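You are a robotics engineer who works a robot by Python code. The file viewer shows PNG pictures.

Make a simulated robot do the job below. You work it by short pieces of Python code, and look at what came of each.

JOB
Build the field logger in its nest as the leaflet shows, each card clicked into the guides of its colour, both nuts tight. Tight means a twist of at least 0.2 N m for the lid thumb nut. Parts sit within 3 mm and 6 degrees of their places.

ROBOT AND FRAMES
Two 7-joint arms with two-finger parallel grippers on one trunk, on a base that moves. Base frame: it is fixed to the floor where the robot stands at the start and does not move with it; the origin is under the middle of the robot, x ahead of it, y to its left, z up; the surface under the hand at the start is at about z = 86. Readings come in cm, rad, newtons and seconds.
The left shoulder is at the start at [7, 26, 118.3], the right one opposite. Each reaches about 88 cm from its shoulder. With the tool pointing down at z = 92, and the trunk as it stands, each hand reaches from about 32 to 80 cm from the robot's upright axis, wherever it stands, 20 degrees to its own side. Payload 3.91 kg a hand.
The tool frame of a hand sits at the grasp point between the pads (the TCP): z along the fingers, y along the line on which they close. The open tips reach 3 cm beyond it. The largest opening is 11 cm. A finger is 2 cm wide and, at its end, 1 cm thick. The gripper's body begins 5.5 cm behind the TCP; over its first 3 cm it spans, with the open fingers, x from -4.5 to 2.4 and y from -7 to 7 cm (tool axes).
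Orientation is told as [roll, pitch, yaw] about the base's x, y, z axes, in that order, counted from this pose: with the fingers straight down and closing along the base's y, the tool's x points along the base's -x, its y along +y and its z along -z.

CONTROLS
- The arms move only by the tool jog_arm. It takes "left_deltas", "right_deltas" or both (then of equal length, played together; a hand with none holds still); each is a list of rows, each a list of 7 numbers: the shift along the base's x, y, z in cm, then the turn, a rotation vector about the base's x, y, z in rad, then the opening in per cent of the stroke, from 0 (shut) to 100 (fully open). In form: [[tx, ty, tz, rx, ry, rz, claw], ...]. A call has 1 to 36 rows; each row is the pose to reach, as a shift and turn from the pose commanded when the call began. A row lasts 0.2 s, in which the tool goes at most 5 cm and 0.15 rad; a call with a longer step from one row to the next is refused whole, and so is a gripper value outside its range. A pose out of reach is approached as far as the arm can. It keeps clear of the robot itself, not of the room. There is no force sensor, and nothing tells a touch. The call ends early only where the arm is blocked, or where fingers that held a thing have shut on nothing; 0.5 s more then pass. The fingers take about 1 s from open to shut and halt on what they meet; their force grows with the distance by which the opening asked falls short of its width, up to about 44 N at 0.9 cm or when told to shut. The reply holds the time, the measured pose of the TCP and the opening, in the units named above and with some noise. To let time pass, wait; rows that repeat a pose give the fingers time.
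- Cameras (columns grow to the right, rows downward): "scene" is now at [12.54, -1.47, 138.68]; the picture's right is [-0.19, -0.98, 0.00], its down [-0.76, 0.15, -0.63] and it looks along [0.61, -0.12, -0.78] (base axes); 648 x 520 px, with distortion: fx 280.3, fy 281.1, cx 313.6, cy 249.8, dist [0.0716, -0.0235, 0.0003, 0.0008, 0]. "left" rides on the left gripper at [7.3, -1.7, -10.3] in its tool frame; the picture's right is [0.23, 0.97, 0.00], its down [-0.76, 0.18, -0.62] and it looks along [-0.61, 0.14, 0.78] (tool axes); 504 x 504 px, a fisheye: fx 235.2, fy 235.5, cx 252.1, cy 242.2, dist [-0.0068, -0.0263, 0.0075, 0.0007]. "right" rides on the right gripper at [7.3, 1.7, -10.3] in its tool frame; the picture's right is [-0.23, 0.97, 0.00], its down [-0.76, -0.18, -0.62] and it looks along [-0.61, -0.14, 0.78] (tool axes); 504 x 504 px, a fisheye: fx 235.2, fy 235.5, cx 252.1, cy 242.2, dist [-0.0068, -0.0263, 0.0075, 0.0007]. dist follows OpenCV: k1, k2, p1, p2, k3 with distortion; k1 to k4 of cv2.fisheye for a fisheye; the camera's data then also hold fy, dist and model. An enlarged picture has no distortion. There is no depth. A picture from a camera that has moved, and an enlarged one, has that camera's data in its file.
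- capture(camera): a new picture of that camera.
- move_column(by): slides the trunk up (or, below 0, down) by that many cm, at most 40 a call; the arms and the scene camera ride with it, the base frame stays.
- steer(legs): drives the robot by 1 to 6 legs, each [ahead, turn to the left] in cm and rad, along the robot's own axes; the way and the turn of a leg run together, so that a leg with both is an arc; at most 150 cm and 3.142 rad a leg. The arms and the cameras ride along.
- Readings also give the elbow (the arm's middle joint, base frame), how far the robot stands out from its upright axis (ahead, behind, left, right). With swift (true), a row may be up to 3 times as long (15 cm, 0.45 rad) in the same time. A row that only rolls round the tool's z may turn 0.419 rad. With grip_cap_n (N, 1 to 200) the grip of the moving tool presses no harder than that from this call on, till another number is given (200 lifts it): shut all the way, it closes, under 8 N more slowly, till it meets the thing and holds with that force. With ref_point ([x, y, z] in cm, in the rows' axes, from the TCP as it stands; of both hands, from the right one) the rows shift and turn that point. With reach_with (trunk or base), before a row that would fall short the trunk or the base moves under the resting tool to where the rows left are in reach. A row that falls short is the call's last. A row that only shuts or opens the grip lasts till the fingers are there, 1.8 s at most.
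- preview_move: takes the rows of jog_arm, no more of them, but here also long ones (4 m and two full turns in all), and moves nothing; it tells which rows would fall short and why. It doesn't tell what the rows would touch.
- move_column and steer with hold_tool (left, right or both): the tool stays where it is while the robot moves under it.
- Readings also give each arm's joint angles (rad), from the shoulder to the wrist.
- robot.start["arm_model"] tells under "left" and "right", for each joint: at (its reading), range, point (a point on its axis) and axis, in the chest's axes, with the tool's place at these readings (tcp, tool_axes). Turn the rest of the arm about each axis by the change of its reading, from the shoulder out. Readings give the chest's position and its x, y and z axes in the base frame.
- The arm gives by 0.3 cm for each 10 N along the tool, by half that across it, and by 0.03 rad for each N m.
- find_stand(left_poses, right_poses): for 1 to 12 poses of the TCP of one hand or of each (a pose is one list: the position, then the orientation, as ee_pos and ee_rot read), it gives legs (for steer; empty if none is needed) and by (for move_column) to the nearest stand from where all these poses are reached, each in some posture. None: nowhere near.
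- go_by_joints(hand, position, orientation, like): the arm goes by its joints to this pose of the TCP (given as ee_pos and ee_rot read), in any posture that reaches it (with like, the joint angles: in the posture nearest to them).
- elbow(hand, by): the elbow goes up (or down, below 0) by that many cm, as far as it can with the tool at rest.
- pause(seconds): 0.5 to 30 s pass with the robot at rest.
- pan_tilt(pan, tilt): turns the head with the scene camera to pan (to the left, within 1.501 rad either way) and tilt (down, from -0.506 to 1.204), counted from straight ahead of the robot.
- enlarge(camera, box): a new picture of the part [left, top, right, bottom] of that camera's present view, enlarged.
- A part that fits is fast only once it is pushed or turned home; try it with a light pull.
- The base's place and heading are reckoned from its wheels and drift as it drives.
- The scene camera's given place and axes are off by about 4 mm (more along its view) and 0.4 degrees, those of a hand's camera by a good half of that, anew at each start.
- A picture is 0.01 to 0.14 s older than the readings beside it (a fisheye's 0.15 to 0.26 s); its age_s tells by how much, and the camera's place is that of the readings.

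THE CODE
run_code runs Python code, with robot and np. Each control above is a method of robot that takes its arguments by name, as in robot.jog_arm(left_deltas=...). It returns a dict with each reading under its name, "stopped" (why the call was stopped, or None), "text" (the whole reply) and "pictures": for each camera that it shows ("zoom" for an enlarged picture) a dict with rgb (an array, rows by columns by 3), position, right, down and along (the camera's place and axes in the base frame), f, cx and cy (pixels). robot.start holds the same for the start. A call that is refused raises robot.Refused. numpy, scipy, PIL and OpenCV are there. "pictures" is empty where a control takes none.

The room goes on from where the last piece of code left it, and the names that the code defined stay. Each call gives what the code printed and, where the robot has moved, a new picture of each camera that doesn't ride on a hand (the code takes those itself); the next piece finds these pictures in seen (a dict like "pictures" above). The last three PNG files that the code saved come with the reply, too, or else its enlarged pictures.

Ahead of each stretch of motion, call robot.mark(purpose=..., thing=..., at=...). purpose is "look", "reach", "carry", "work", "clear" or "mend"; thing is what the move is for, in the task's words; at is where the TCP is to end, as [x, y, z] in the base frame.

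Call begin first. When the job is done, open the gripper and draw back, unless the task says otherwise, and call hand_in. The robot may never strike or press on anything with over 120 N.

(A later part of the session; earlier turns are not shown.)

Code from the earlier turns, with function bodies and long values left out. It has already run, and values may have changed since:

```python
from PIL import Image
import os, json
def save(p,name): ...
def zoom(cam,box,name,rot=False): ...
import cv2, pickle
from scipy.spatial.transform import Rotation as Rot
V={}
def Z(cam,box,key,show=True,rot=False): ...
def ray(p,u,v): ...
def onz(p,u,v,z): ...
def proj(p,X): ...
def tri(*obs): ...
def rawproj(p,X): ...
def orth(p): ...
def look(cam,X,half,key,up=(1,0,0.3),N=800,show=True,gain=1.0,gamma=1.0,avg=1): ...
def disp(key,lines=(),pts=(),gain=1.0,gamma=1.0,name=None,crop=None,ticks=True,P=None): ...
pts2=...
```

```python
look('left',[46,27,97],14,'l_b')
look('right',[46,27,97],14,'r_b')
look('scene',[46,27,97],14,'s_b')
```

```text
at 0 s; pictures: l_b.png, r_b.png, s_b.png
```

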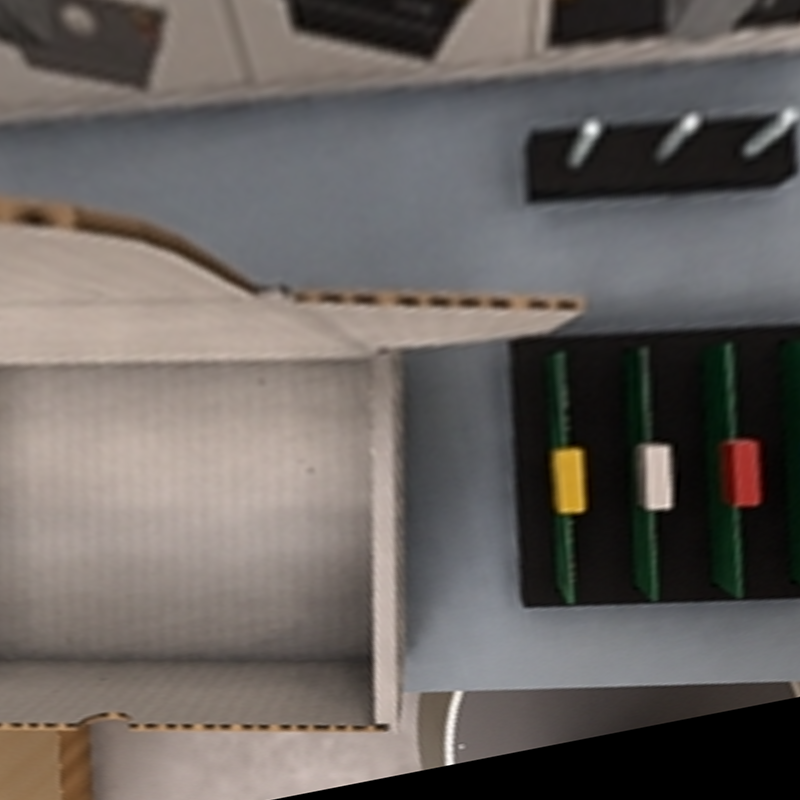

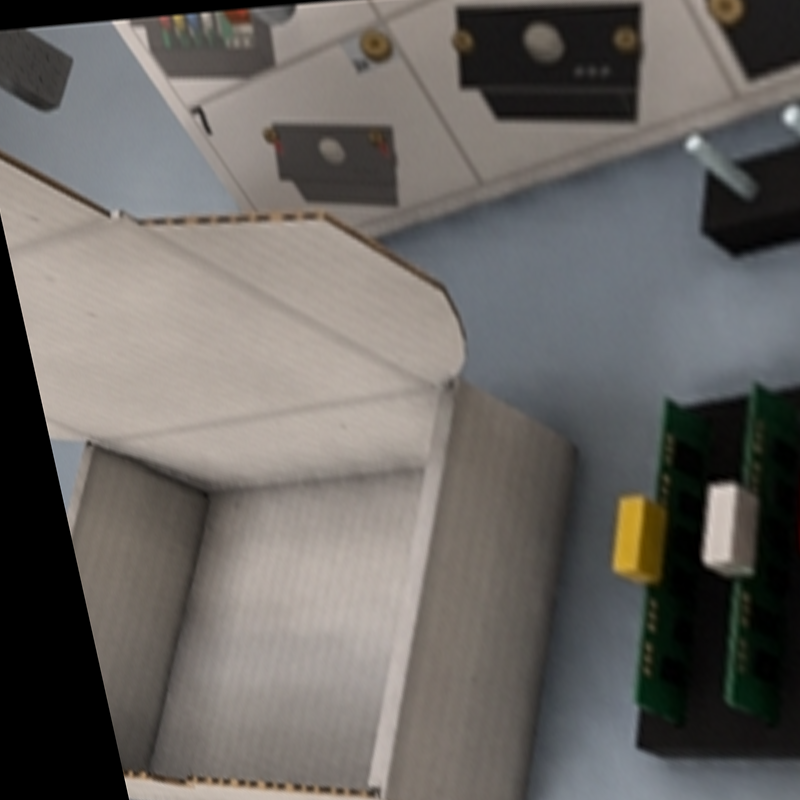

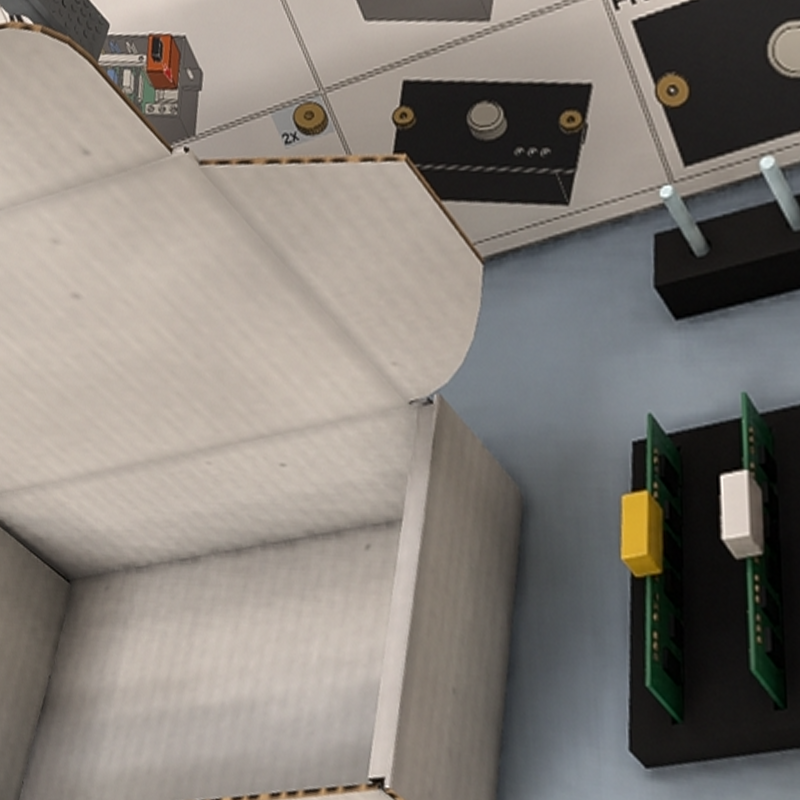

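```python
pts3={
'flapTip':[('l_b',584,304),('r_b',326,215),('s_b',405,158)],
'flapLow':[('l_b',548,333),('r_b',445,290),('s_b',483,262)],
'flapRoot':[('l_b',283,292),('r_b',120,214),('s_b',184,150)],
'boxBR':[('l_b',392,350),('r_b',458,378),('s_b',436,396)],
'boxFR':[('l_b',395,728),('r_b',385,793),('s_b',390,785)],
'p1top':[('l_p',106,184),('r_p',48,214),('s_p',60,185)],
'p2top':[('l_p',351,174),('r_p',240,172),('s_p',278,149)],
'p3top':[('l_p',575,165),('r_p',442,129),('s_p',501,112)],
'p1h':[('l_p',69,257),('r_p',150,311),('s_p',120,315)],
'p2h':[('l_p',292,246),('r_p',337,273),('s_p',330,282)],
'p3h':[('l_p',500,234),('s_p',543,248)],
'prFRt':[('l_p',611,298),('s_p',656,291)],
'prFRb':[('l_p',565,334),('r_p',688,345),('s_p',681,373)],
'prFLt':[('r_p',52,391),('s_p',13,388)],
'prFLb':[('r_p',117,448),('s_p',52,467)],
}
for k,o in pts3.items():
    X,e=tri(*o);print(k,X,e)
print(onz(V['s_c'],885,68,87.2))
look('scene',[66,-33,87.5],9,'s_r',gamma=0.8,N=1000)
look('scene',[43,-28.5,88],13,'s_l',gamma=0.6,N=1000)
look('right',[43,-28.5,88],13,'r_l',gamma=0.6,N=1000)
```

```text
flapTip [ 48.3    22.415 105.732] [0.031 0.101 0.09 ]
flapLow [ 48.157  22.344 100.425] [0.096 0.091 0.154]
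flapRoot [ 48.051  28.755 108.734] [0.082 0.144 0.069]
boxBR [48.007 27.378 94.174] [0.124 0.069 0.107]
boxFR [33.016 27.104 93.736] [0.07  0.053 0.099]
p1top [57.116 19.614 92.561] [0.063 0.098 0.146]
p2top [57.361 15.652 92.577] [0.064 0.098 0.151]
p3top [57.601 11.717 92.584] [0.076 0.121 0.183]
p1h [57.078 19.598 89.027] [0.066 0.1   0.151]
p2h [57.339 15.65  89.013] [0.079 0.084 0.156]
p3h [57.687 11.665 88.905] [0.095 0.095]
prFRt [56.479  9.577 88.82 ] [0.075 0.075]
prFRb [56.351  9.616 86.689] [0.063 0.082 0.138]
prFLt [55.145 21.048 89.644] [0.001 0.001]
prFLb [55.134 21.056 87.333] [0.008 0.008]
[ 65.618 -17.811  87.2  ]
at 0 s; pictures: s_r.png, s_l.png, r_l.png
```

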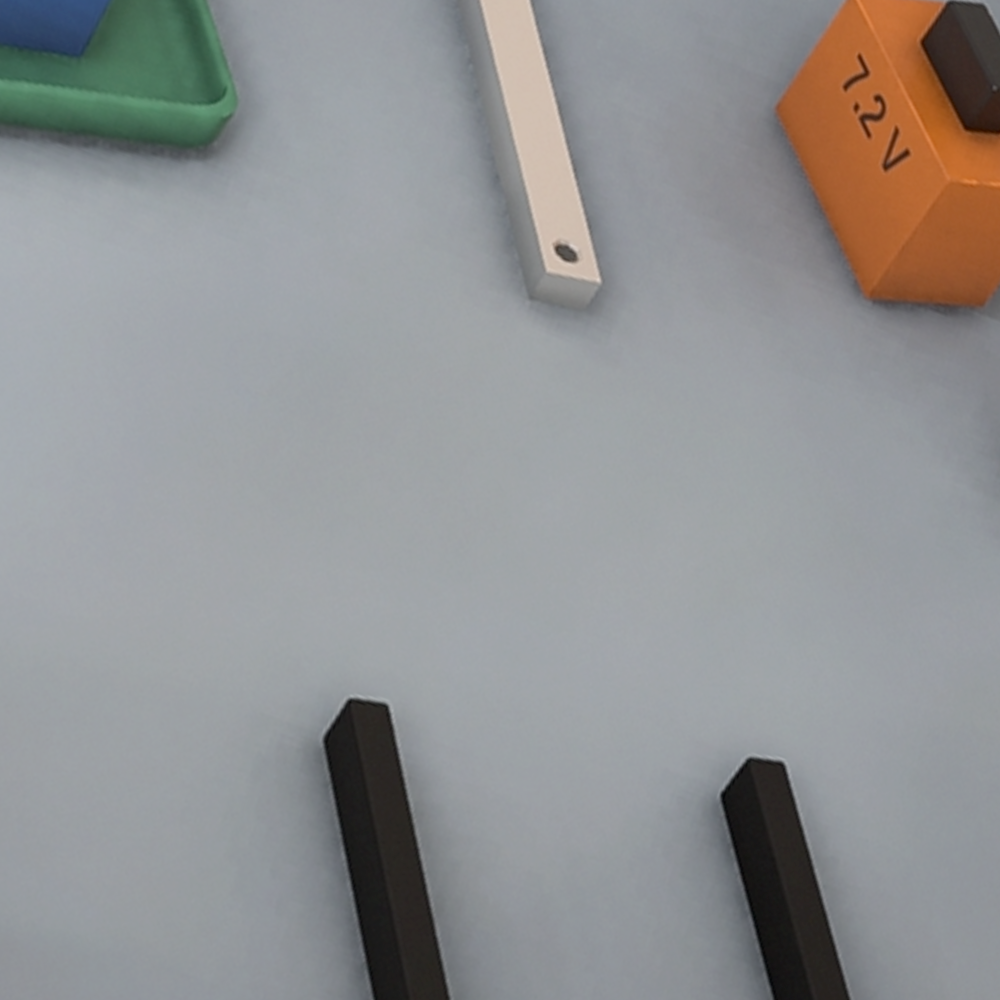

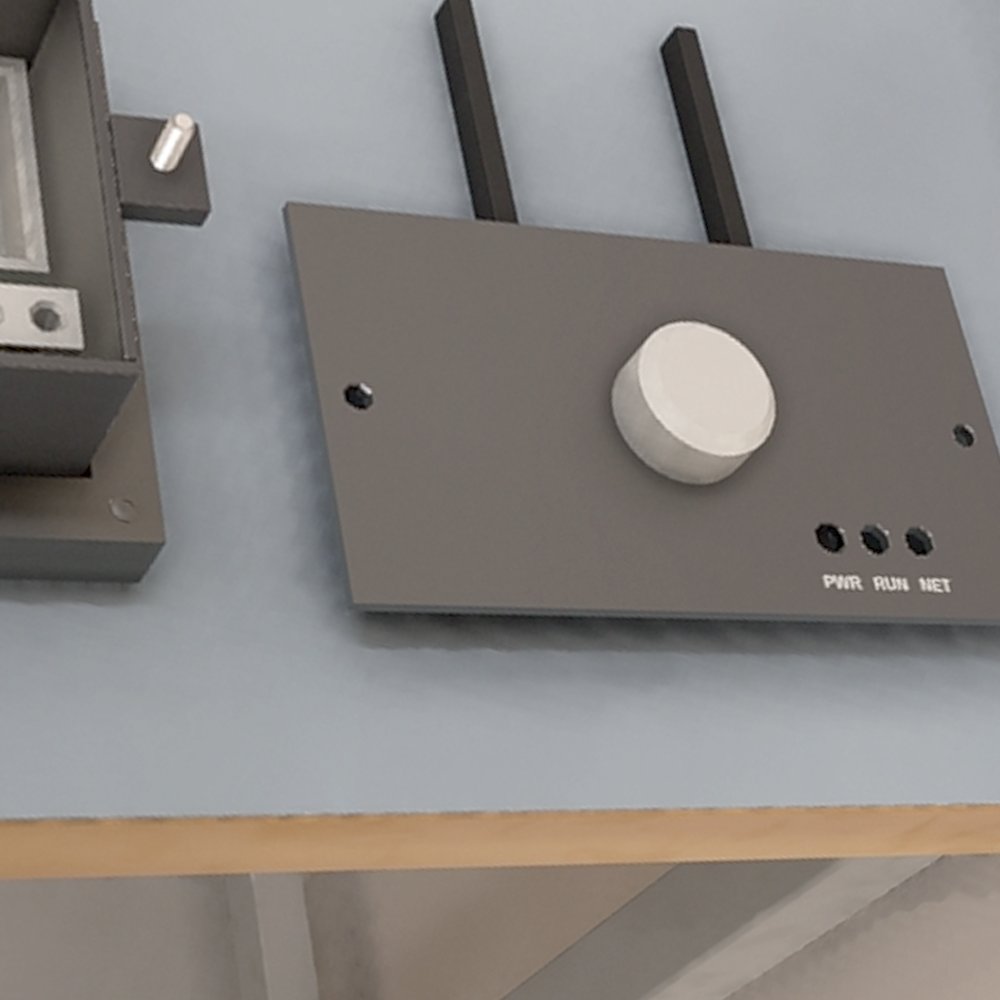

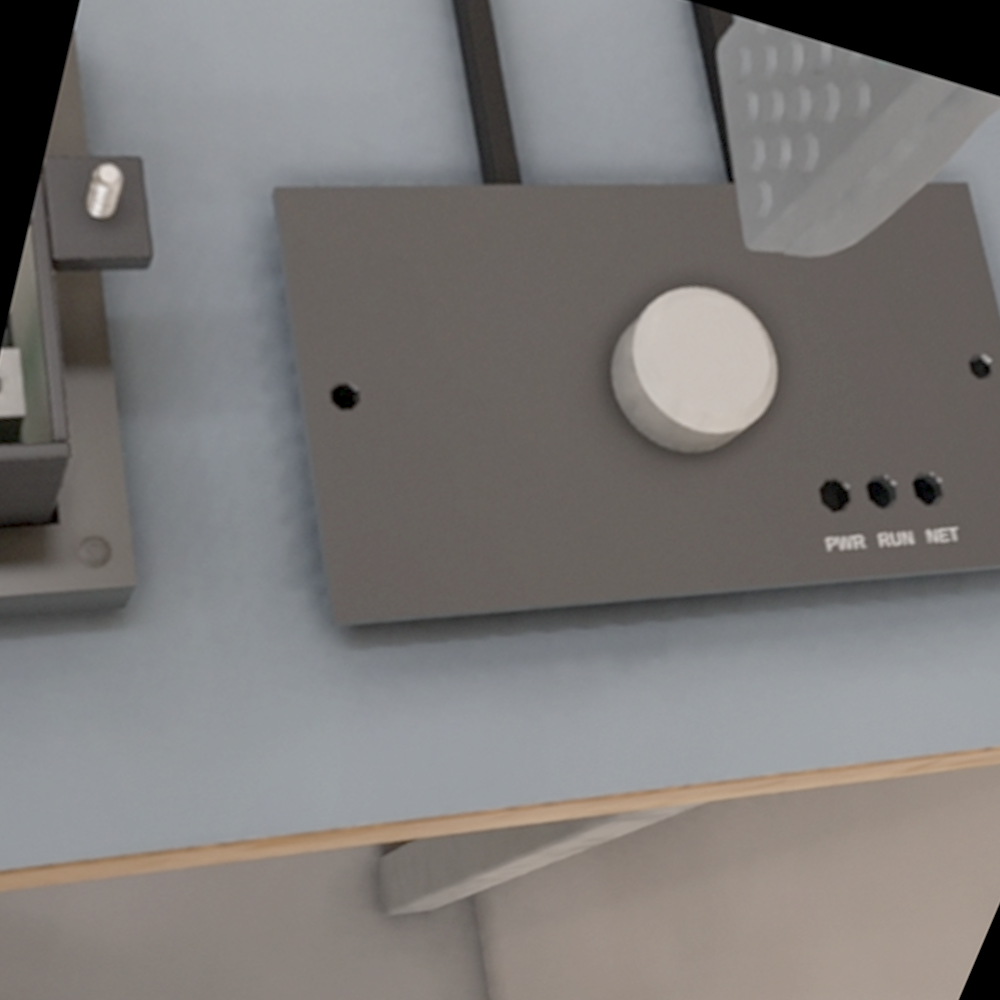

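```python
look('scene',[35.9,-14.5,131],14,'a',up=(0,0,1),gamma=0.7)
look('right',[53.5,27.5,120],14,'b',up=(0,0,1),gamma=0.7)
look('scene',[35.9,-14.5,122],7,'c',up=(0,0,1),gamma=0.7)
```

```text
at 0 s; pictures: a.png, b.png, c.png
```

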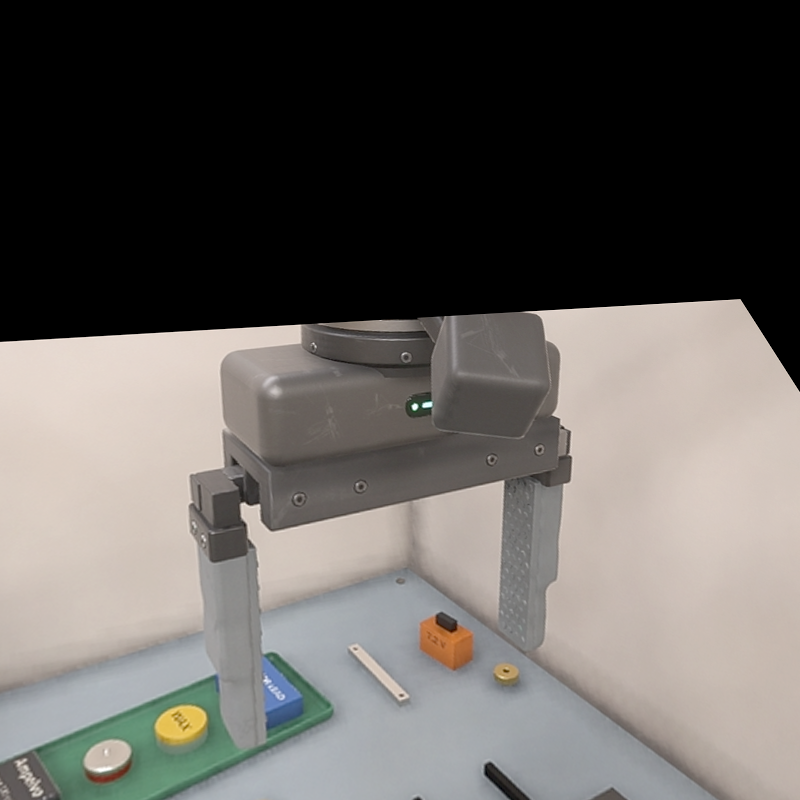

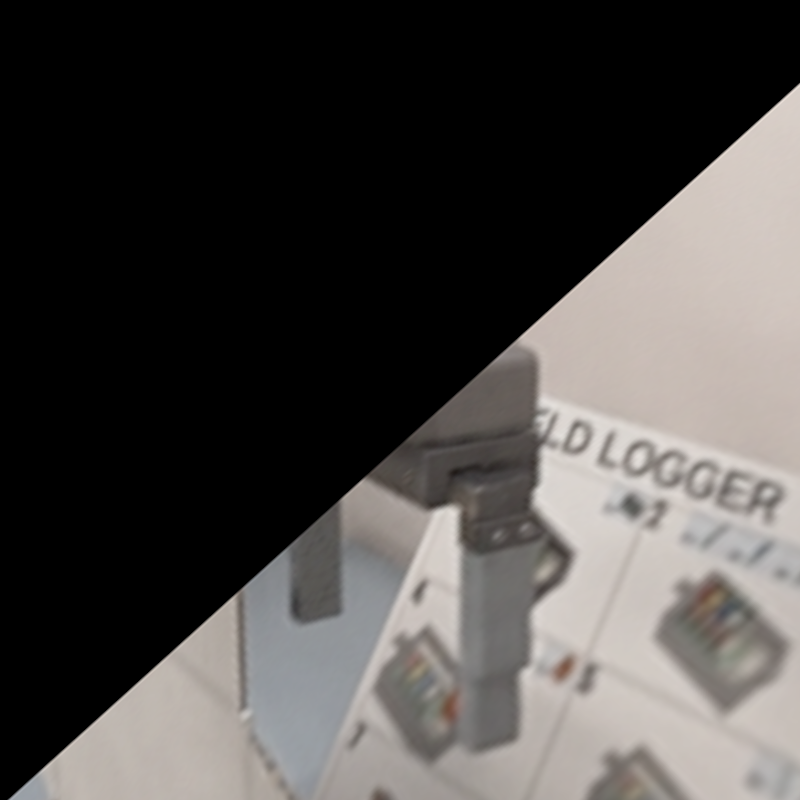

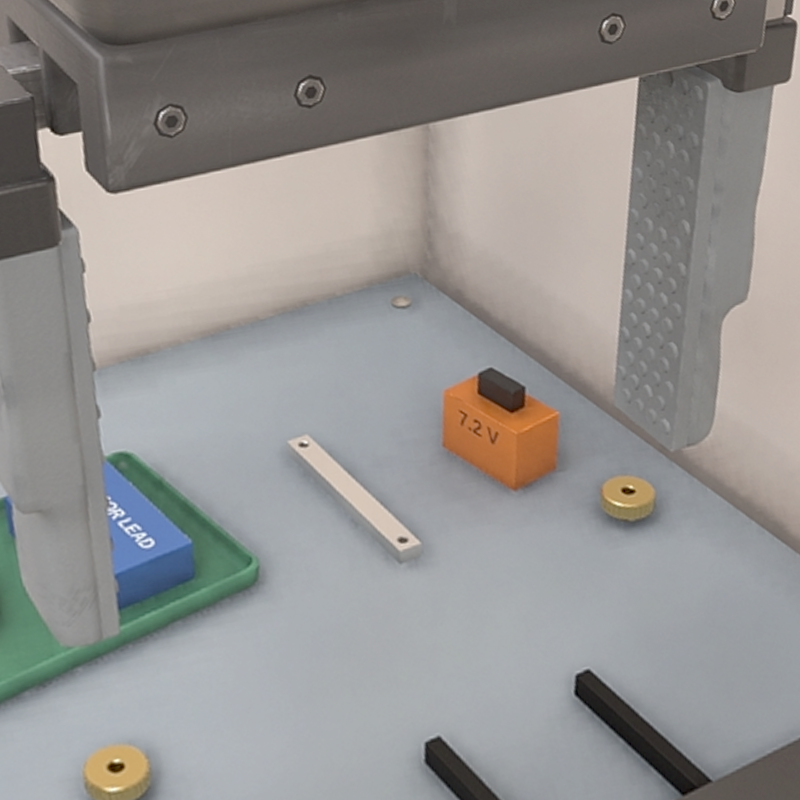

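```python
R0=np.diag([-1.,1,-1])
def Rt(rpy): return Rot.from_euler('xyz',rpy).as_matrix()@R0
ST={k:robot.start[k] for k in robot.start if k not in('pictures','arm_model','text')}
def pose(h): return np.array(ST[h+'_ee_pos'],float),Rt(ST[h+'_ee_rot'])
def boxl(lo,hi,P=np.zeros(3),R=np.eye(3),col=(0,255,255)):
    x0,y0,z0=lo;x1,y1,z1=hi
    Ls=[[[x0,y0,z],[x1,y0,z],[x1,y1,z],[x0,y1,z],[x0,y0,z]] for z in(z0,z1)]+[[[x,y,z0],[x,y,z1]] for x in(x0,x1) for y in(y0,y1)]
    return [(np.array(L)@R.T+P,col) for L in Ls]
def fingers(h):
    P,R=pose(h);w=ST[h+'_opening']/2
    return boxl([-1,w,0],[1,w+1,3],P,R)+boxl([-1,-w-1,0],[1,-w,3],P,R)
P,R=pose('right')
disp('a',fingers('right')+boxl([-2.4,-6.3,-10.5],[2.4,6.3,-7.5],P,R,(255,255,0))+boxl([-1.5,-6,-7.5],[1.5,6,-5.5],P,R,(255,0,0)),gamma=0.7)
for h in('left','right'):
    P,R=pose(h)
    look(h,P+R@[0,0,1],8.5,'f_'+h,up=(0,0,1),N=1000,show=False);disp('f_'+h,fingers(h))
```

```text
at 0 s; pictures: a.png, f_left.png, f_right.png
```

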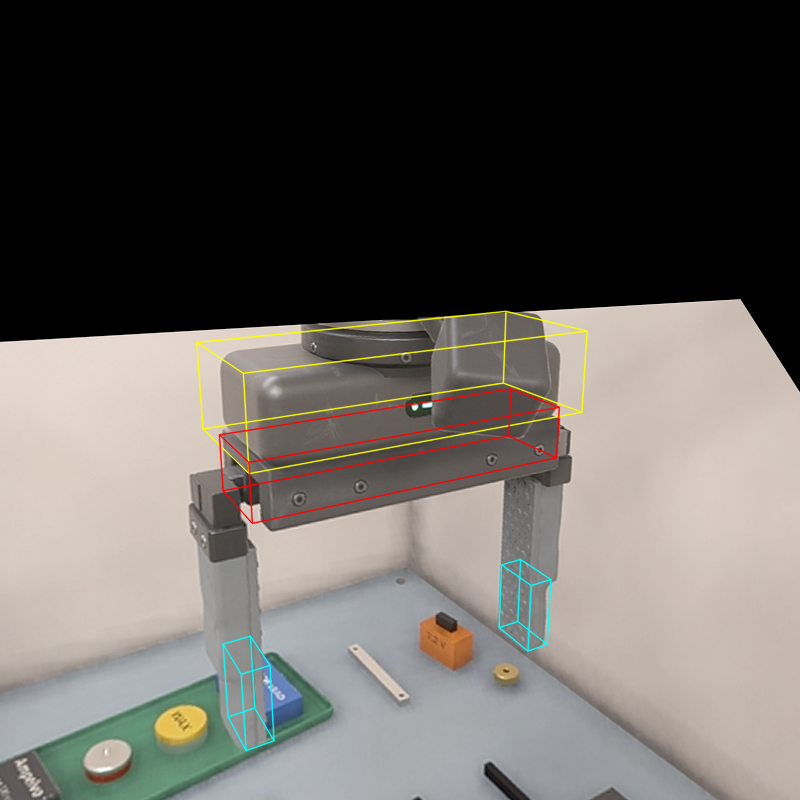

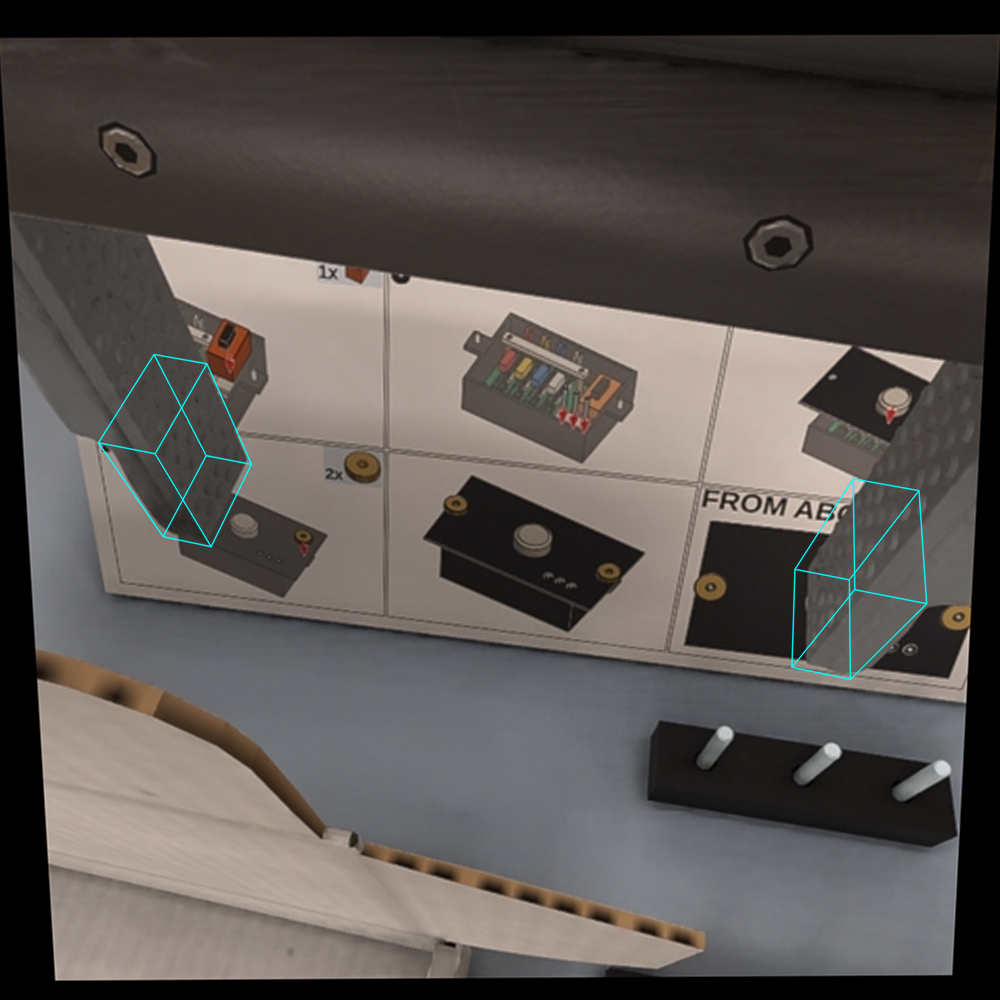

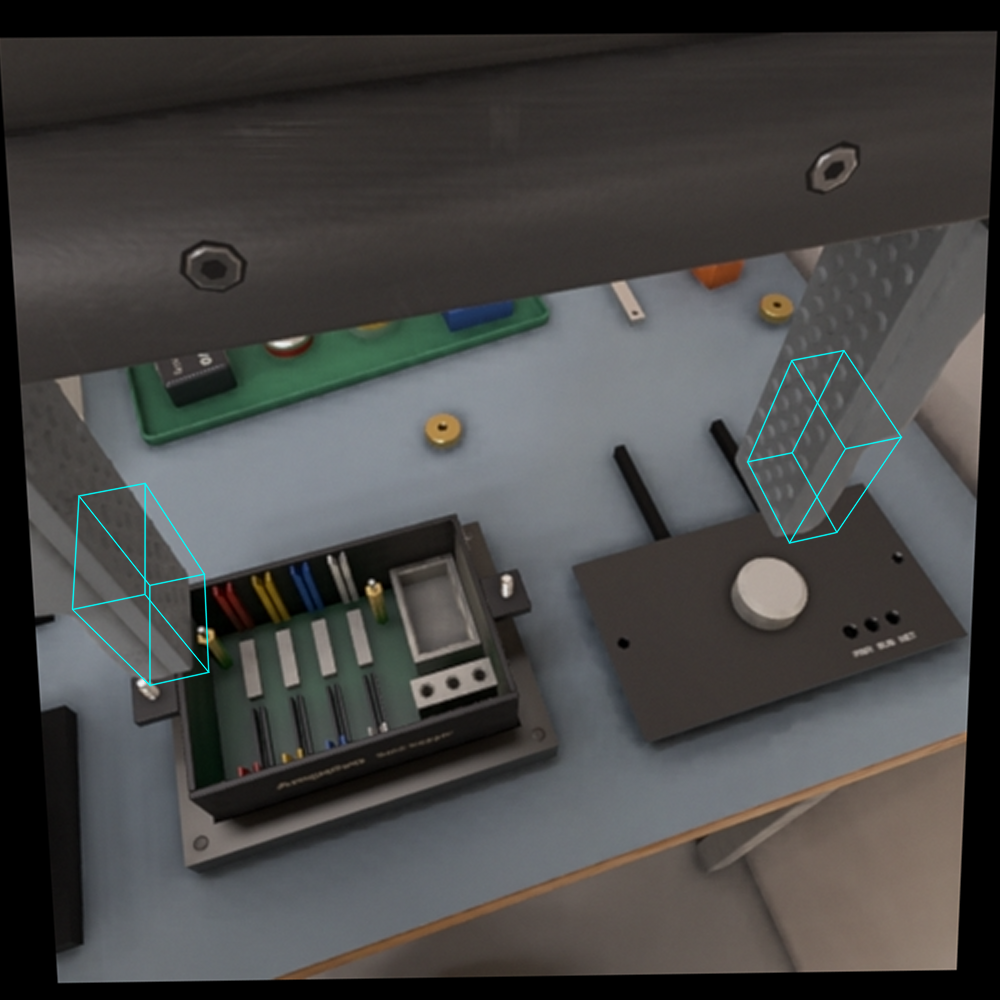

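```python
for i in range(3):
    r=robot.capture(camera='left');print(r['text'],r['pictures']['left']['position'],r['pictures']['left']['along'])
print(robot.start['text'])
print([m for m in dir(robot) if not m.startswith('_')])
def mosaic(keys,name,cols=2,size=None):
    ims=[Image.open(k+'.png') for k in keys];w,h=ims[0].size
    M=Image.new('RGB',(w*cols,h*((len(ims)+cols-1)//cols)))
    for i,im in enumerate(ims):M.paste(im,((i%cols)*w,(i//cols)*h))
    for k in keys: os.remove(k+'.png')
    M.save(name+'.png')
for h in('left','right'):
    P,R=pose(h);ks=[]
    for i,(X,hf) in enumerate([([1.6,-4.7,-6.3],1.2),([1.6,-2.6,-6.3],1.2),([1.6,2.6,-6.3],1.2),([1.6,4.7,-6.3],1.2),([0,-5.7,2.5],2.5),([0,5.7,2.5],2.5)]):
        k='g_%s%d'%(h,i);look(h,P+R@X,hf,k,up=(0,0,1),N=400,gamma=0.7);ks.append(k)
    mosaic(ks,'m_'+h,3)
ks=[]
for i,(h,X,hf) in enumerate([('right',[1.6,-3.6,-6.3],2.5),('right',[1.6,3.6,-6.3],2.5),('left',[1.6,-3.6,-6.3],3.5),('right',[0,-5.7,2.5],2.5),('right',[0,5.7,2.5],2.5),('left',[0,-5.7,2.5],3.5)]):
    P,R=pose(h);k='g_s%d'%i;look('scene',P+R@X,hf,k,up=(0,0,1),N=400,gamma=0.7);ks.append(k)
mosaic(ks,'m_s',3)
```

```text
taken [ 46.21  25.87 122.73] [ 0.608  0.141 -0.782]
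taken [ 46.21  25.87 122.73] [ 0.608  0.141 -0.782]
taken [ 46.21  25.87 122.73] [ 0.608  0.141 -0.782]
clock: 0.0
left_ee_pos: [53.51, 27.53, 112.29]
left_ee_rot: [0.0, 0.0, -0.001]
left_opening: 10.97
left_joint angles: [2.244, 0.532, -2.019, 1.648, -1.459, 0.562, 2.585]
left_elbow: [34.39, 42.87, 138.79]
right_ee_pos: [35.93, -14.45, 122.77]
right_ee_rot: [0.0, 0.001, 0.0]
right_opening: 11.01
right_joint angles: [2.449, 0.424, -1.555, 2.096, -1.459, 0.88, -2.981]
right_elbow: [29.84, -38.59, 146.03]
trunk travel left (down, up): [-69.3, 24.7]
robot x, y, heading: [-0.04, -0.26, -0.001]
stands out: [58.8, 28.4, 50.8, 44.6]
chest position: [0.09, 0.0, 118.27]
chest axes: [[1.0, 0.0, -0.0002], [0.0, 1.0, 0.0], [0.0002, 0.0, 1.0]]
head pan, tilt: [-0.194, 0.894]
['Refused', 'start']
at 0 s; pictures: m_left.png, m_right.png, m_s.png
```

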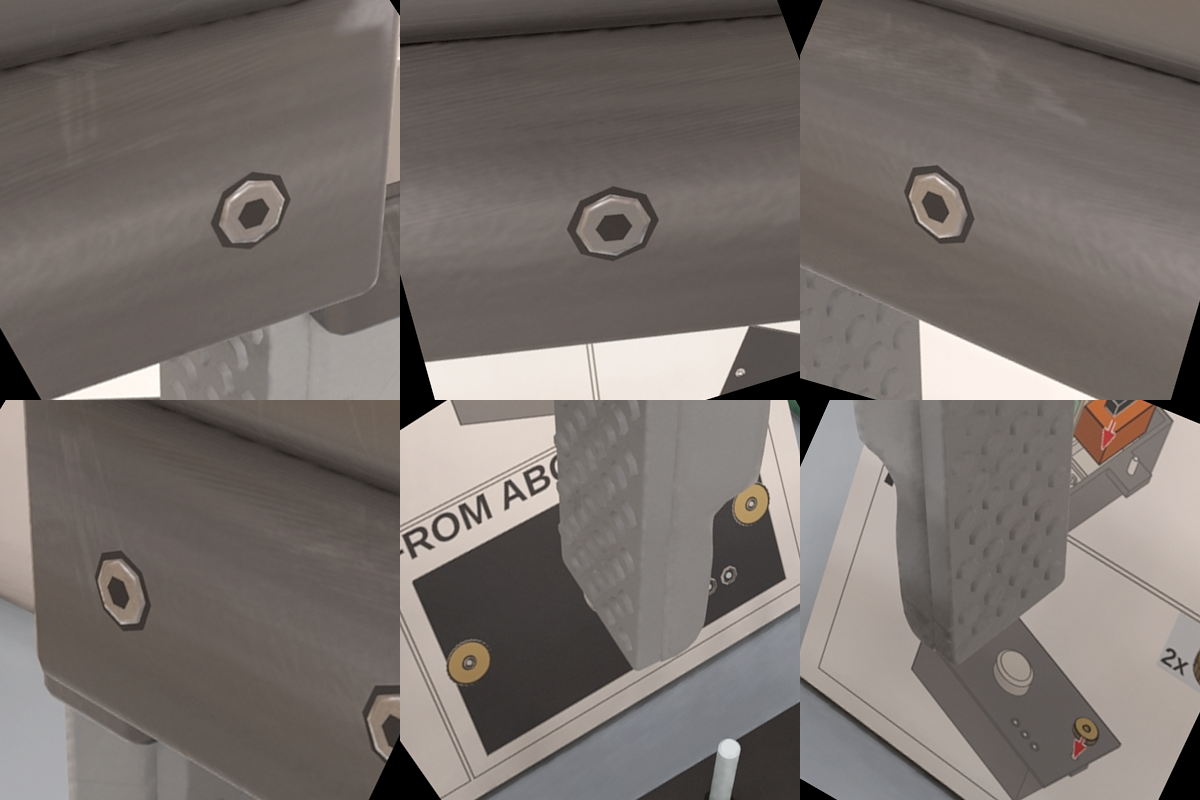

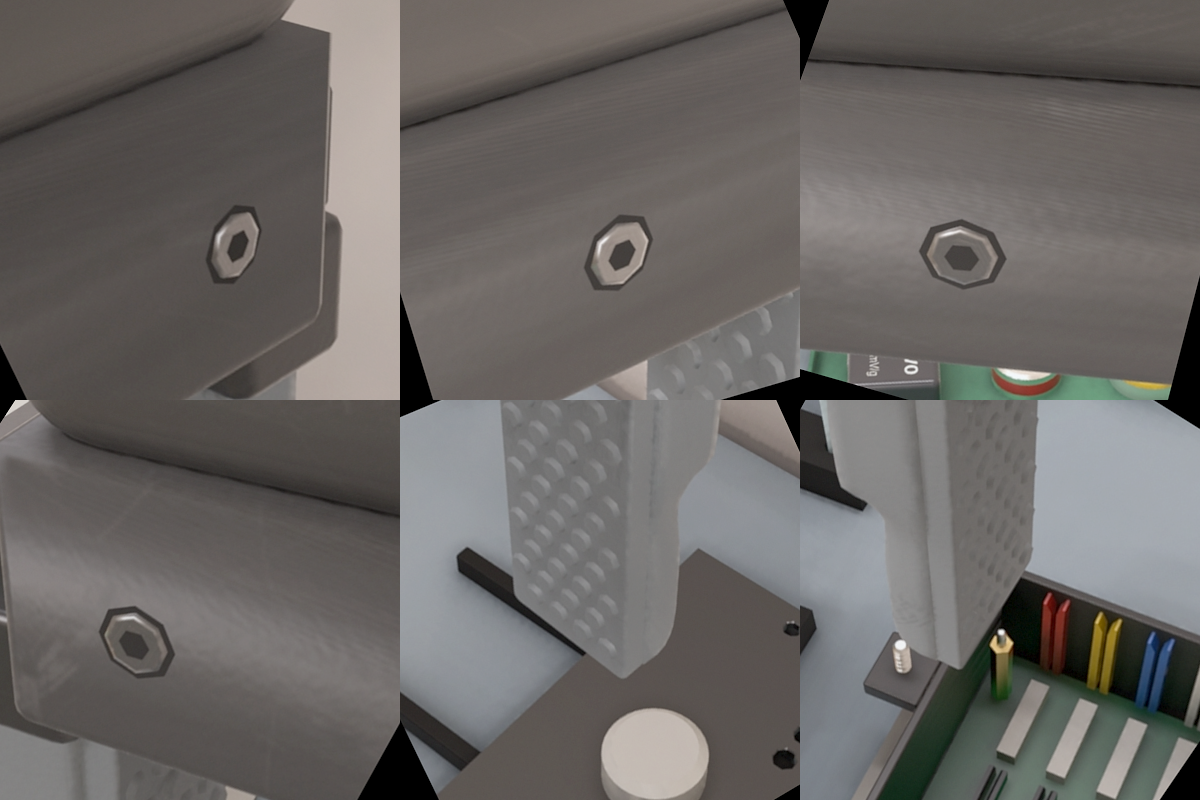

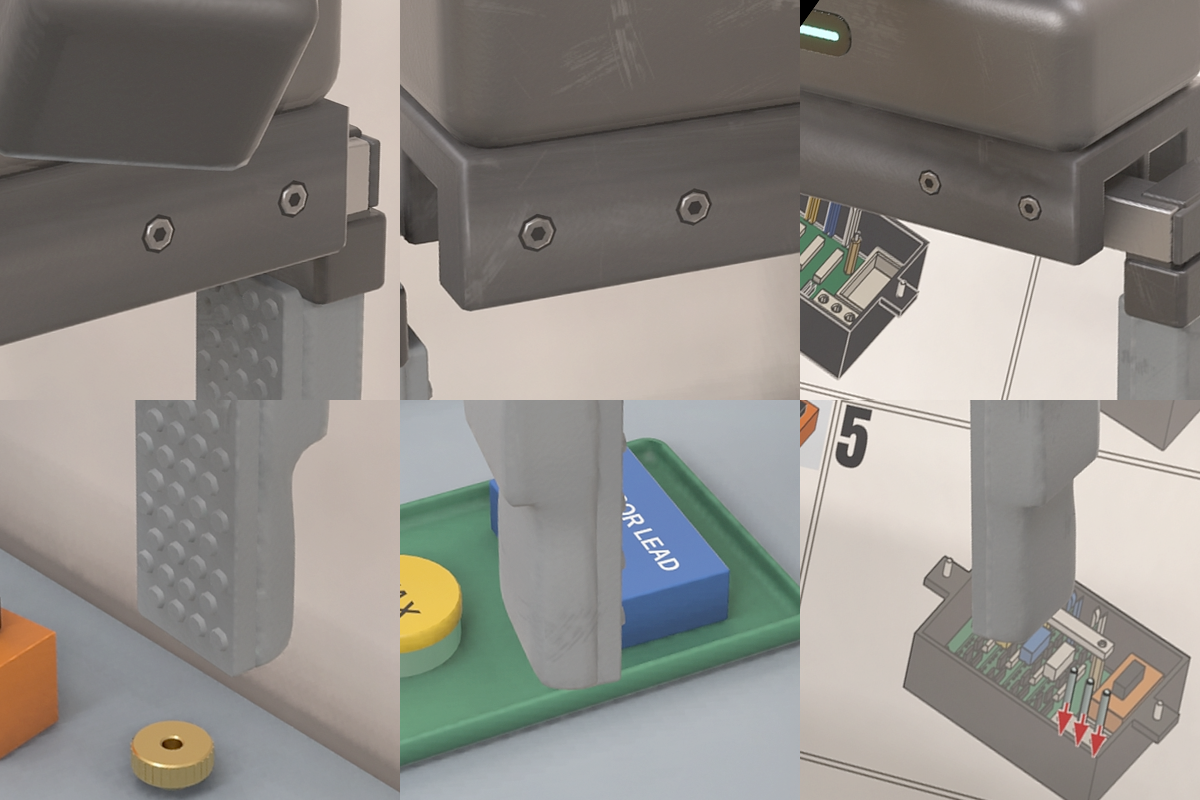

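```python
def Rz(a): c,s=np.cos(a),np.sin(a);return np.array([[c,-s,0],[s,c,0],[0,0,1.]])
def expm(v): return cv2.Rodrigues(np.asarray(v,float))[0]
def mount(h):
    s=-1 if h=='left' else 1
    t=np.array([7.305,1.70*s,-10.33]);a=np.array([-0.6075,-0.1412*s,0.7817]);a/=np.linalg.norm(a)
    r=np.array([-0.2265*s,0.974,0]);r-=a*(r@a);r/=np.linalg.norm(r);return t,np.stack([r,np.cross(a,r),a],1)
def toolpose(h,p=None):
    if p is None: p=robot.capture(camera=h)['pictures'][h];Rc=orth(p)
    else: Rc=p['Rc']
    t,M=mount(h);R=Rc@M.T;return np.array(p['position'])-R@t,R
T0={h:toolpose(h) for h in('left','right')};print(T0)
PR={};SG={};P0={}   # value, prior sigma, prior mean
def par(n,v,s=None):
    v=np.atleast_1d(np.array(v,float));PR[n]=v.copy();P0[n]=v.copy();SG[n]=np.broadcast_to(np.array(10. if s is None else s,float),v.shape).copy()
par('scene',np.zeros(6),[.3,.3,.5,.006,.006,.006])
for h in('left','right'):par(h,np.zeros(6),[.17,.17,.28,.0035,.0035,.0035])
def stkey(p): return 'st_'+p['cam']+'_%.2f_%.2f_%.2f'%tuple(p['position'])
def campose(p,Q=None):
    Q=Q or PR;d=Q[p['cam']]+Q.get(stkey(p),0);Rc=p['Rc']
    return np.array(p['position'])+Rc@d[:3],Rc@expm(d[3:])@Rc.T
def cproj(p,X,Q=None,cp=None):
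    o,D=cp or campose(p,Q);return proj(p,(np.asarray(X,float)-o)@D+np.array(p['position']))
def cray(p,u,v):
    if isinstance(p,str):p=V[p]
    o,D=campose(p);return o,D@ray(p,u,v)[1]
def conz(p,u,v,z):
    o,d=cray(p,u,v);return o+d*(z-o[2])/d[2]
def conplane(p,u,v,X0,n):
    o,d=cray(p,u,v);return o+d*((np.array(X0)-o)@n)/(d@n)
def ctri(*obs):
    A=np.zeros((3,3));b=np.zeros(3);rs=[]
    for p,u,v in obs:
        o,d=cray(p,u,v);M=np.eye(3)-np.outer(d,d);A+=M;b+=M@o;rs.append((M,o))
    X=np.linalg.solve(A,b);return X,np.array([np.linalg.norm(M@(X-o)) for M,o in rs])
FT={};OB={}
def ob(view,d,sig=2.0):
    for n,uv in d.items(): OB[(view,n)]=(np.array(uv,float),sig)
def free(n,obs,sig=2.0):
    par('p_'+n,ctri(*obs)[0]);FT[n]=lambda Q,n=n:Q['p_'+n]
    for v,u,w in obs: ob(v,{n:(u,w)},sig)
par('case',[47.45,-8.3,93.5,0.064])
def C(Q,u,v,w): c=Q['case'];cs,sn=np.cos(c[3]),np.sin(c[3]);return np.array([c[0]+cs*u-sn*v,c[1]+sn*u+cs*v,c[2]+w])
def toC(X): c=PR['case'];return (np.asarray(X)-c[:3])@Rz(c[3])
par('cdim',[5.77,8.3]);par('stud',[9.6,1.4]);par('post',[3.2,7.0,-2.6,-.7]);par('slot',[5.3,2.05]);par('grey',[4.3,.7,.4,-5]);par('hole',[-3.5,-3.9,1.45,-1.8]);par('pblk',[-2.7,-4.3,-3.1,-7.6]);par('pock',[5.2,-1,-3.9,-7.8,-3]);par('pockw',[.35])
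SN={'BL':(1,1),'BR':(1,-1),'FL':(-1,1),'FR':(-1,-1)}
for n,(a,b) in SN.items():
    FT['c'+n]=lambda Q,a=a,b=b:C(Q,a*Q['cdim'][0],b*Q['cdim'][1],0)
    for i in range(4): FT['g%d'%i+n]=lambda Q,a=a,b=b,i=i:C(Q,Q['grey'][0 if a>0 else 1],Q['slot'][0]-i*Q['slot'][1]+b*Q['grey'][2],Q['grey'][3])
    FT['pb'+n]=lambda Q,a=a,b=b:C(Q,Q['pblk'][0 if a>0 else 1],Q['pblk'][2 if b>0 else 3],Q['hole'][3])
    FT['po'+n]=lambda Q,a=a,b=b:C(Q,Q['pock'][0 if a>0 else 1],Q['pock'][2 if b>0 else 3],Q['pock'][4])
    FT['pi'+n]=lambda Q,a=a,b=b:C(Q,Q['pock'][0 if a>0 else 1]-a*Q['pockw'][0],Q['pock'][2 if b>0 else 3]-b*Q['pockw'][0],Q['pock'][4])
FT['studL']=lambda Q:C(Q,0,Q['stud'][0],Q['stud'][1]);FT['studR']=lambda Q:C(Q,0,-Q['stud'][0],Q['stud'][1])
FT['postL']=lambda Q:C(Q,Q['post'][0],Q['post'][1],Q['post'][3]);FT['postR']=lambda Q:C(Q,Q['post'][0],Q['post'][2],Q['post'][3])
for i in range(3):FT['h%d'%i]=lambda Q,i=i:C(Q,Q['hole'][0],Q['hole'][1]-i*Q['hole'][2],Q['hole'][3])
def quad(pre,*q): return {pre+n:x for n,x in zip(('BL','BR','FL','FR'),q) if x is not None}
ob('s_c',{**quad('c',(128,251),(935,254),(135,749),(1044,730)),'studL':(65,431),'studR':(1067,427),'postL':(198,371),'postR':(673,371),
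 **quad('g0',(245,468),(285,467),(249,610),(290,610)),**quad('g1',(347,467),(386,467),(356,608),(397,608)),**quad('g2',(449,466),(488,466),(461,607),(502,606)),**quad('g3',(549,466),(588,466),(566,605),(606,604)),
 'h0':(779,675),'h1':(854,674),'h2':(929,673),**quad('pb',(736,642),(961,639),(745,711),(973,707)),**quad('po',(695,379),(877,379),(733,623),(925,620)),**quad('pi',(716,392),(864,391),(749,607),(900,605))})
ob('r_c',{**quad('c',None,(941,202),(97,820),(1013,757)),'studL':(21,502),'studR':(1051,420),'postL':(187,394),'postR':(660,356),
 **quad('g0',(279,448),(317,446),(279,599),(319,597)),**quad('g1',(378,440),(416,438),(380,593),(419,590)),**quad('g2',(476,432),(515,430),(482,585),(521,582)),**quad('g3',(576,424),(615,422),(585,578),(624,574)),
 'h0':(758,684),'h1':(836,679),'h2':(913,674),**quad('pb',(716,649),(950,632),(723,728),(959,711)),**quad('po',(716,328),(905,314),(739,603),(936,589)),**quad('pi',(738,342),(892,331),(755,584),(915,573))})
ob('l_c',{**quad('c',(229,283),(806,205),(407,962),None),'studL':(321,624),'postR':(646,361),'postL':(297,432),**quad('g2',(357,400),(390,394),(402,573),(434,565)),**quad('g3',(434,384),(462,380),(477,552),(505,545)),**quad('g1',None,(311,409),None,(357,586)),'h0':(739,676),**quad('pb',(710,645),None,(729,722),None),**quad('po',(563,297),(675,271),(637,577),(746,541))},3)
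free('nFL',[('s_c',86,918),('r_c',108,937),('l_c',213,1045)]);free('nFR',[('s_c',1039,893),('r_c',1046,876)]);free('nBL',[('s_c',82,355),('l_c',11,299)]);free('nBR',[('r_c',964,272),('l_c',668,210)])
# cards in rack
par('card',[5.42,90.77,1.3,.5,1.2])
for c,xy in zip('YWRB',[(42.7,20.05),(42.93,16.49),(43.15,12.91),(43.4,9.36)]):
    par('k'+c,[*xy,.063])
    K=lambda Q,u,v,w,c=c:np.array([*Q['k'+c][:2],Q['card'][1]])+Rz(Q['k'+c][2])@[u,v,w]
    FT[c+'back']=lambda Q,K=K:K(Q,Q['card'][0],0,0);FT[c+'front']=lambda Q,K=K:K(Q,-Q['card'][0],0,0)
    for n,(a,b) in SN.items():FT[c+'t'+n]=lambda Q,K=K,a=a,b=b:K(Q,a*Q['card'][2],b*Q['card'][3],Q['card'][4])
for n,o in pts2.items():
    if n in FT:
        for v,u,w in o:ob(v,{n:(u,w)})
free('rackBRtop',pts2['rackBRtop']+[('l_p',716,656),('r_p',706,644),('s_p',749,614)])
ob('l_p',{'Bback':(701,700),'Rback':(505,727),'Wback':(296,756)});ob('r_p',{'Bback':(536,642),'Rback':(336,671),'Wback':(148,698)});ob('s_p',{'Bback':(613,577),'Rback':(395,607),'Wback':(183,638)})
for n in('p1top','p2top','p3top','p1h','p2h','p3h','prFRt','prFRb','prFLt','prFLb'):free(n,pts3[n])
free('lidBL',[('s_l',288,202),('r_l',275,187)]);free('lidBR',[('s_l',944,267),('r_l',968,183)]);free('lidFL',[('s_l',353,603),('r_l',338,624)]);free('lidHL',[('s_l',359,396),('r_l',345,396)]);free('lidHR',[('s_l',964,435),('r_l',981,366)])
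free('lidP0',[('s_l',830,537),('r_l',835,495)]);free('lidP1',[('s_l',875,539),('r_l',882,492)]);free('lidP2',[('s_l',919,541),('r_l',928,489)]);free('knobTop',[('s_l',707,388),('r_l',705,360)],3)
# gripper features
par('screw',[1.6,2.7,4.9,-6.1]);par('tip',[.98,5.55,2.97],[.05,.08,.05])
def gfe(tag,T,op=11.0):
    P,R=T
    for i,(s,j) in enumerate([(-1,2),(-1,1),(1,1),(1,2)]):FT[tag+'s%d'%i]=lambda Q,s=s,j=j:P+R@[Q['screw'][0],s*Q['screw'][j],Q['screw'][3]]
    for n,(a,b) in {'nm':(1,-1),'fm':(-1,-1),'np':(1,1),'fp':(-1,1)}.items():FT[tag+n]=lambda Q,a=a,b=b:P+R@[a*Q['tip'][0],b*(Q['tip'][1]+(op-11)/2),Q['tip'][2]]
gfe('L0',T0['left']);gfe('R0',T0['right'])
ob('g_left0',{'L0s0':(253,212)},3);ob('g_left1',{'L0s1':(213,227)},3);ob('g_left2',{'L0s2':(135,207)},3);ob('g_left3',{'L0s3':(119,193)},3)
ob('g_right0',{'R0s0':(238,246)},3);ob('g_right1',{'R0s1':(222,255)},3);ob('g_right2',{'R0s2':(162,258)},3);ob('g_right3',{'R0s3':(134,245)},3)
ob('g_s0',{'R0s0':(293,199),'R0s1':(159,234)});ob('g_s1',{'R0s2':(294,207),'R0s3':(137,233)});ob('g_s2',{'L0s0':(229,208),'L0s1':(129,183)})
ob('g_left4',{'L0nm':(236,270),'L0fm':(162,158)},5);ob('g_left5',{'L0np':(157,265),'L0fp':(264,183)},5)
ob('g_right4',{'R0nm':(222,279),'R0fm':(114,194)},5);ob('g_right5',{'R0np':(160,270),'R0fp':(233,160)},5)
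ob('g_s3',{'R0nm':(234,276),'R0fm':(138,210)},5);ob('g_s4',{'R0np':(221,282)},5)
def BA(verbose=True):
    for (v,n) in OB:
        k=stkey(V[v])
        if k not in PR: par(k,np.zeros(6),[.02,.02,.02,.0006,.0006,.0006])
    names=list(PR);sz=[len(PR[n]) for n in names];off=np.cumsum([0]+sz)
    x0=np.concatenate([PR[n] for n in names]);m=np.concatenate([P0[n] for n in names]);s=np.concatenate([SG[n] for n in names])
    byv={}
    for (v,n),(uv,sg) in OB.items():byv.setdefault(v,[]).append((n,uv,sg))
    byv={v:([t[0] for t in L],np.array([t[1] for t in L]),np.array([t[2] for t in L])[:,None]) for v,L in byv.items()}
    fn=set(n for _,n in OB)
    def un(x):return {n:x[off[i]:off[i+1]] for i,n in enumerate(names)}
    def res(x):
        Q=un(x);F={n:FT[n](Q) for n in fn}
        r=np.concatenate([((cproj(V[v],np.array([F[n] for n in ns]),Q)-uv)/sg).ravel() for v,(ns,uv,sg) in byv.items()])
        r=np.sign(r)*np.sqrt(2*4*(np.sqrt(1+r*r/4)-1)) 
        return np.concatenate([r,(x-m)/s])
    x=x0.copy()
    for it in range(6):
        r=res(x);J=np.stack([(res(x+np.eye(1,len(x),i)[0]*1e-5)-r)/1e-5 for i in range(len(x))],1)
        dx=np.linalg.lstsq(J,-r,rcond=None)[0]
        a=1
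        while a>0.05 and (res(x+a*dx)**2).sum()>(r**2).sum():a/=2
        x+=a*dx
        if abs(a*dx).max()<1e-3:break
    sd=un(np.sqrt(np.diag(np.linalg.inv(J.T@J))));PR.update({n:v.copy() for n,v in un(x).items()})
    global SD;SD=sd
    if verbose:
        for v,(ns,uv,sg) in byv.items():
            e=cproj(V[v],np.array([FT[n](PR) for n in ns]))-uv;en=np.linalg.norm(e,axis=1)
            print(v,'rms %.1f'%np.sqrt((en**2).mean()),[(n,tuple(np.round(q,1))) for n,q,t,g in zip(ns,e,en,sg[:,0]) if t>2.5*g],end='; ')
        print()
def show(*ns):
    for n in ns:print(n,np.round(PR[n],4),'+-',np.round(SD[n],4))
import time;t=time.time();BA();print(time.time()-t)
np.set_printoptions(precision=4)
show(*[n for n in PR if not n.startswith('st_')])
```

```text
{'left': (array([ 53.515,  27.566, 112.4  ]), array([[-1.   , -0.   ,  0.   ],
       [-0.   ,  1.   , -0.001],
       [-0.   , -0.001, -1.   ]])), 'right': (array([ 35.975, -14.371, 122.73 ]), array([[-1., -0., -0.],
       [-0.,  1., -0.],
       [ 0., -0., -1.]]))}
s_c rms 1.4 []; r_c rms 1.3 []; l_c rms 2.2 []; l_rack rms 2.4 [('YtBL', (np.float64(-1.3), np.float64(5.2)))]; r_rack rms 1.8 []; s_rack rms 1.3 []; l_p rms 1.0 []; r_p rms 1.1 []; s_p rms 1.2 []; s_l rms 0.7 []; r_l rms 0.7 []; g_left0 rms 1.3 []; g_left1 rms 0.7 []; g_left2 rms 1.1 []; g_left3 rms 0.5 []; g_right0 rms 1.0 []; g_right1 rms 0.8 []; g_right2 rms 0.4 []; g_right3 rms 0.8 []; g_s0 rms 0.5 []; g_s1 rms 0.5 []; g_s2 rms 0.8 []; g_left4 rms 1.8 []; g_left5 rms 2.2 []; g_right4 rms 2.0 []; g_right5 rms 1.9 []; g_s3 rms 1.7 []; g_s4 rms 2.5 []; 
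1.0123014450073242
scene [ 0.098  -0.2271 -0.1098 -0.007  -0.001  -0.0028] +- [0.0564 0.0624 0.0836 0.0015 0.0013 0.001 ]
left [ 0.0344 -0.054   0.0596 -0.0019  0.0041 -0.0013] +- [0.0262 0.0449 0.0788 0.0019 0.0014 0.0011]
right [-0.1011  0.0174 -0.1543  0.0025 -0.0055  0.003 ] +- [0.0265 0.0444 0.0797 0.0015 0.0011 0.001 ]
case [47.6101 -8.4542 92.8227  0.0639] +- [0.0701 0.0307 0.1012 0.0014]
cdim [5.9187 8.4522] +- [0.0181 0.0192]
stud [9.7075 1.6257] +- [0.0239 0.0403]
post [ 3.3     7.1106 -2.5784 -0.6937] +- [0.0358 0.0312 0.032  0.0543]
slot [5.5942 2.1995] +- [0.0195 0.0078]
grey [ 4.022   0.3612  0.4269 -4.833 ] +- [0.0284 0.0249 0.0075 0.0419]
hole [-3.5784 -3.9961  1.4971 -1.568 ] +- [0.0306 0.0293 0.0199 0.0504]
pblk [-2.7825 -4.3985 -3.2436 -7.7664] +- [0.0328 0.0317 0.0246 0.0288]
pock [ 5.386  -1.0297 -3.7809 -7.82   -3.5102] +- [0.0403 0.032  0.0237 0.0285 0.0525]
pockw [0.3826] +- [0.0161]
p_nFL [40.1298  0.4971 88.2746] +- [0.0684 0.0354 0.1135]
p_nFR [ 41.3454 -18.2647  88.2075] +- [0.1073 0.0632 0.2114]
p_nBL [53.9231  1.4002 88.2099] +- [0.0834 0.0483 0.1215]
p_nBR [ 55.155  -17.3646  88.276 ] +- [0.1021 0.0659 0.1378]
card [ 5.4868 90.3209  1.3127  0.4897  1.2724] +- [0.0106 0.0955 0.0104 0.01   0.0239]
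kY [42.7446 20.1584  0.064 ] +- [0.0576 0.0315 0.0038]
kW [42.9661 16.5751  0.0643] +- [0.0598 0.0324 0.0032]
kR [43.2056 12.9816  0.0656] +- [0.0608 0.031  0.0032]
kB [43.4414  9.405   0.0628] +- [0.0603 0.0267 0.0029]
p_rackBRtop [49.9239  8.0232 87.6175] +- [0.0717 0.0327 0.1076]
p_p1top [57.3359 19.7419 92.0327] +- [0.077  0.0374 0.1082]
p_p2top [57.5778 15.7333 92.0616] +- [0.0763 0.0365 0.1058]
p_p3top [57.819  11.7605 92.0749] +- [0.0768 0.0371 0.105 ]
p_p1h [57.3035 19.7363 88.4321] +- [0.0829 0.0407 0.1176]
p_p2h [57.562  15.7404 88.4299] +- [0.0827 0.0392 0.1151]
p_p3h [57.8174 11.7566 88.4404] +- [0.0876 0.0415 0.1225]
p_prFRt [56.6025  9.6505 88.3619] +- [0.0854 0.0413 0.1207]
p_prFRb [56.5586  9.6411 86.0813] +- [0.0849 0.0388 0.119 ]
p_prFLt [55.7911 21.5983 88.4704] +- [0.1289 0.096  0.1757]
p_prFLb [55.7883 21.621  86.0733] +- [0.1318 0.0984 0.1858]
p_lidBL [ 51.5019 -23.4569  87.7335] +- [0.2086 0.1167 0.3211]
p_lidBR [ 52.7259 -44.7544  88.0023] +- [0.2968 0.3425 0.4391]
p_lidFL [ 39.588  -24.273   87.6288] +- [0.1228 0.1039 0.2672]
p_lidHL [ 45.5864 -24.9079  87.8002] +- [0.1615 0.116  0.2938]
p_lidHR [ 46.9265 -44.2897  87.6759] +- [0.2201 0.2975 0.3868]
p_lidP0 [ 42.9244 -38.7778  87.7322] +- [0.1693 0.2216 0.3352]
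p_lidP1 [ 43.0095 -40.271   87.746 ] +- [0.1727 0.2358 0.3411]
p_lidP2 [ 43.1003 -41.7678  87.7468] +- [0.1762 0.2503 0.347 ]
p_knobTop [ 46.1954 -34.5188  89.4087] +- [0.2595 0.2743 0.4669]
screw [ 2.3366  2.5307  4.6118 -6.4504] +- [0.0432 0.0128 0.0193 0.0704]
tip [0.9708 5.5908 2.9749] +- [0.0211 0.03   0.0475]
at 0 s; pictures: none, as the robot has not moved
```

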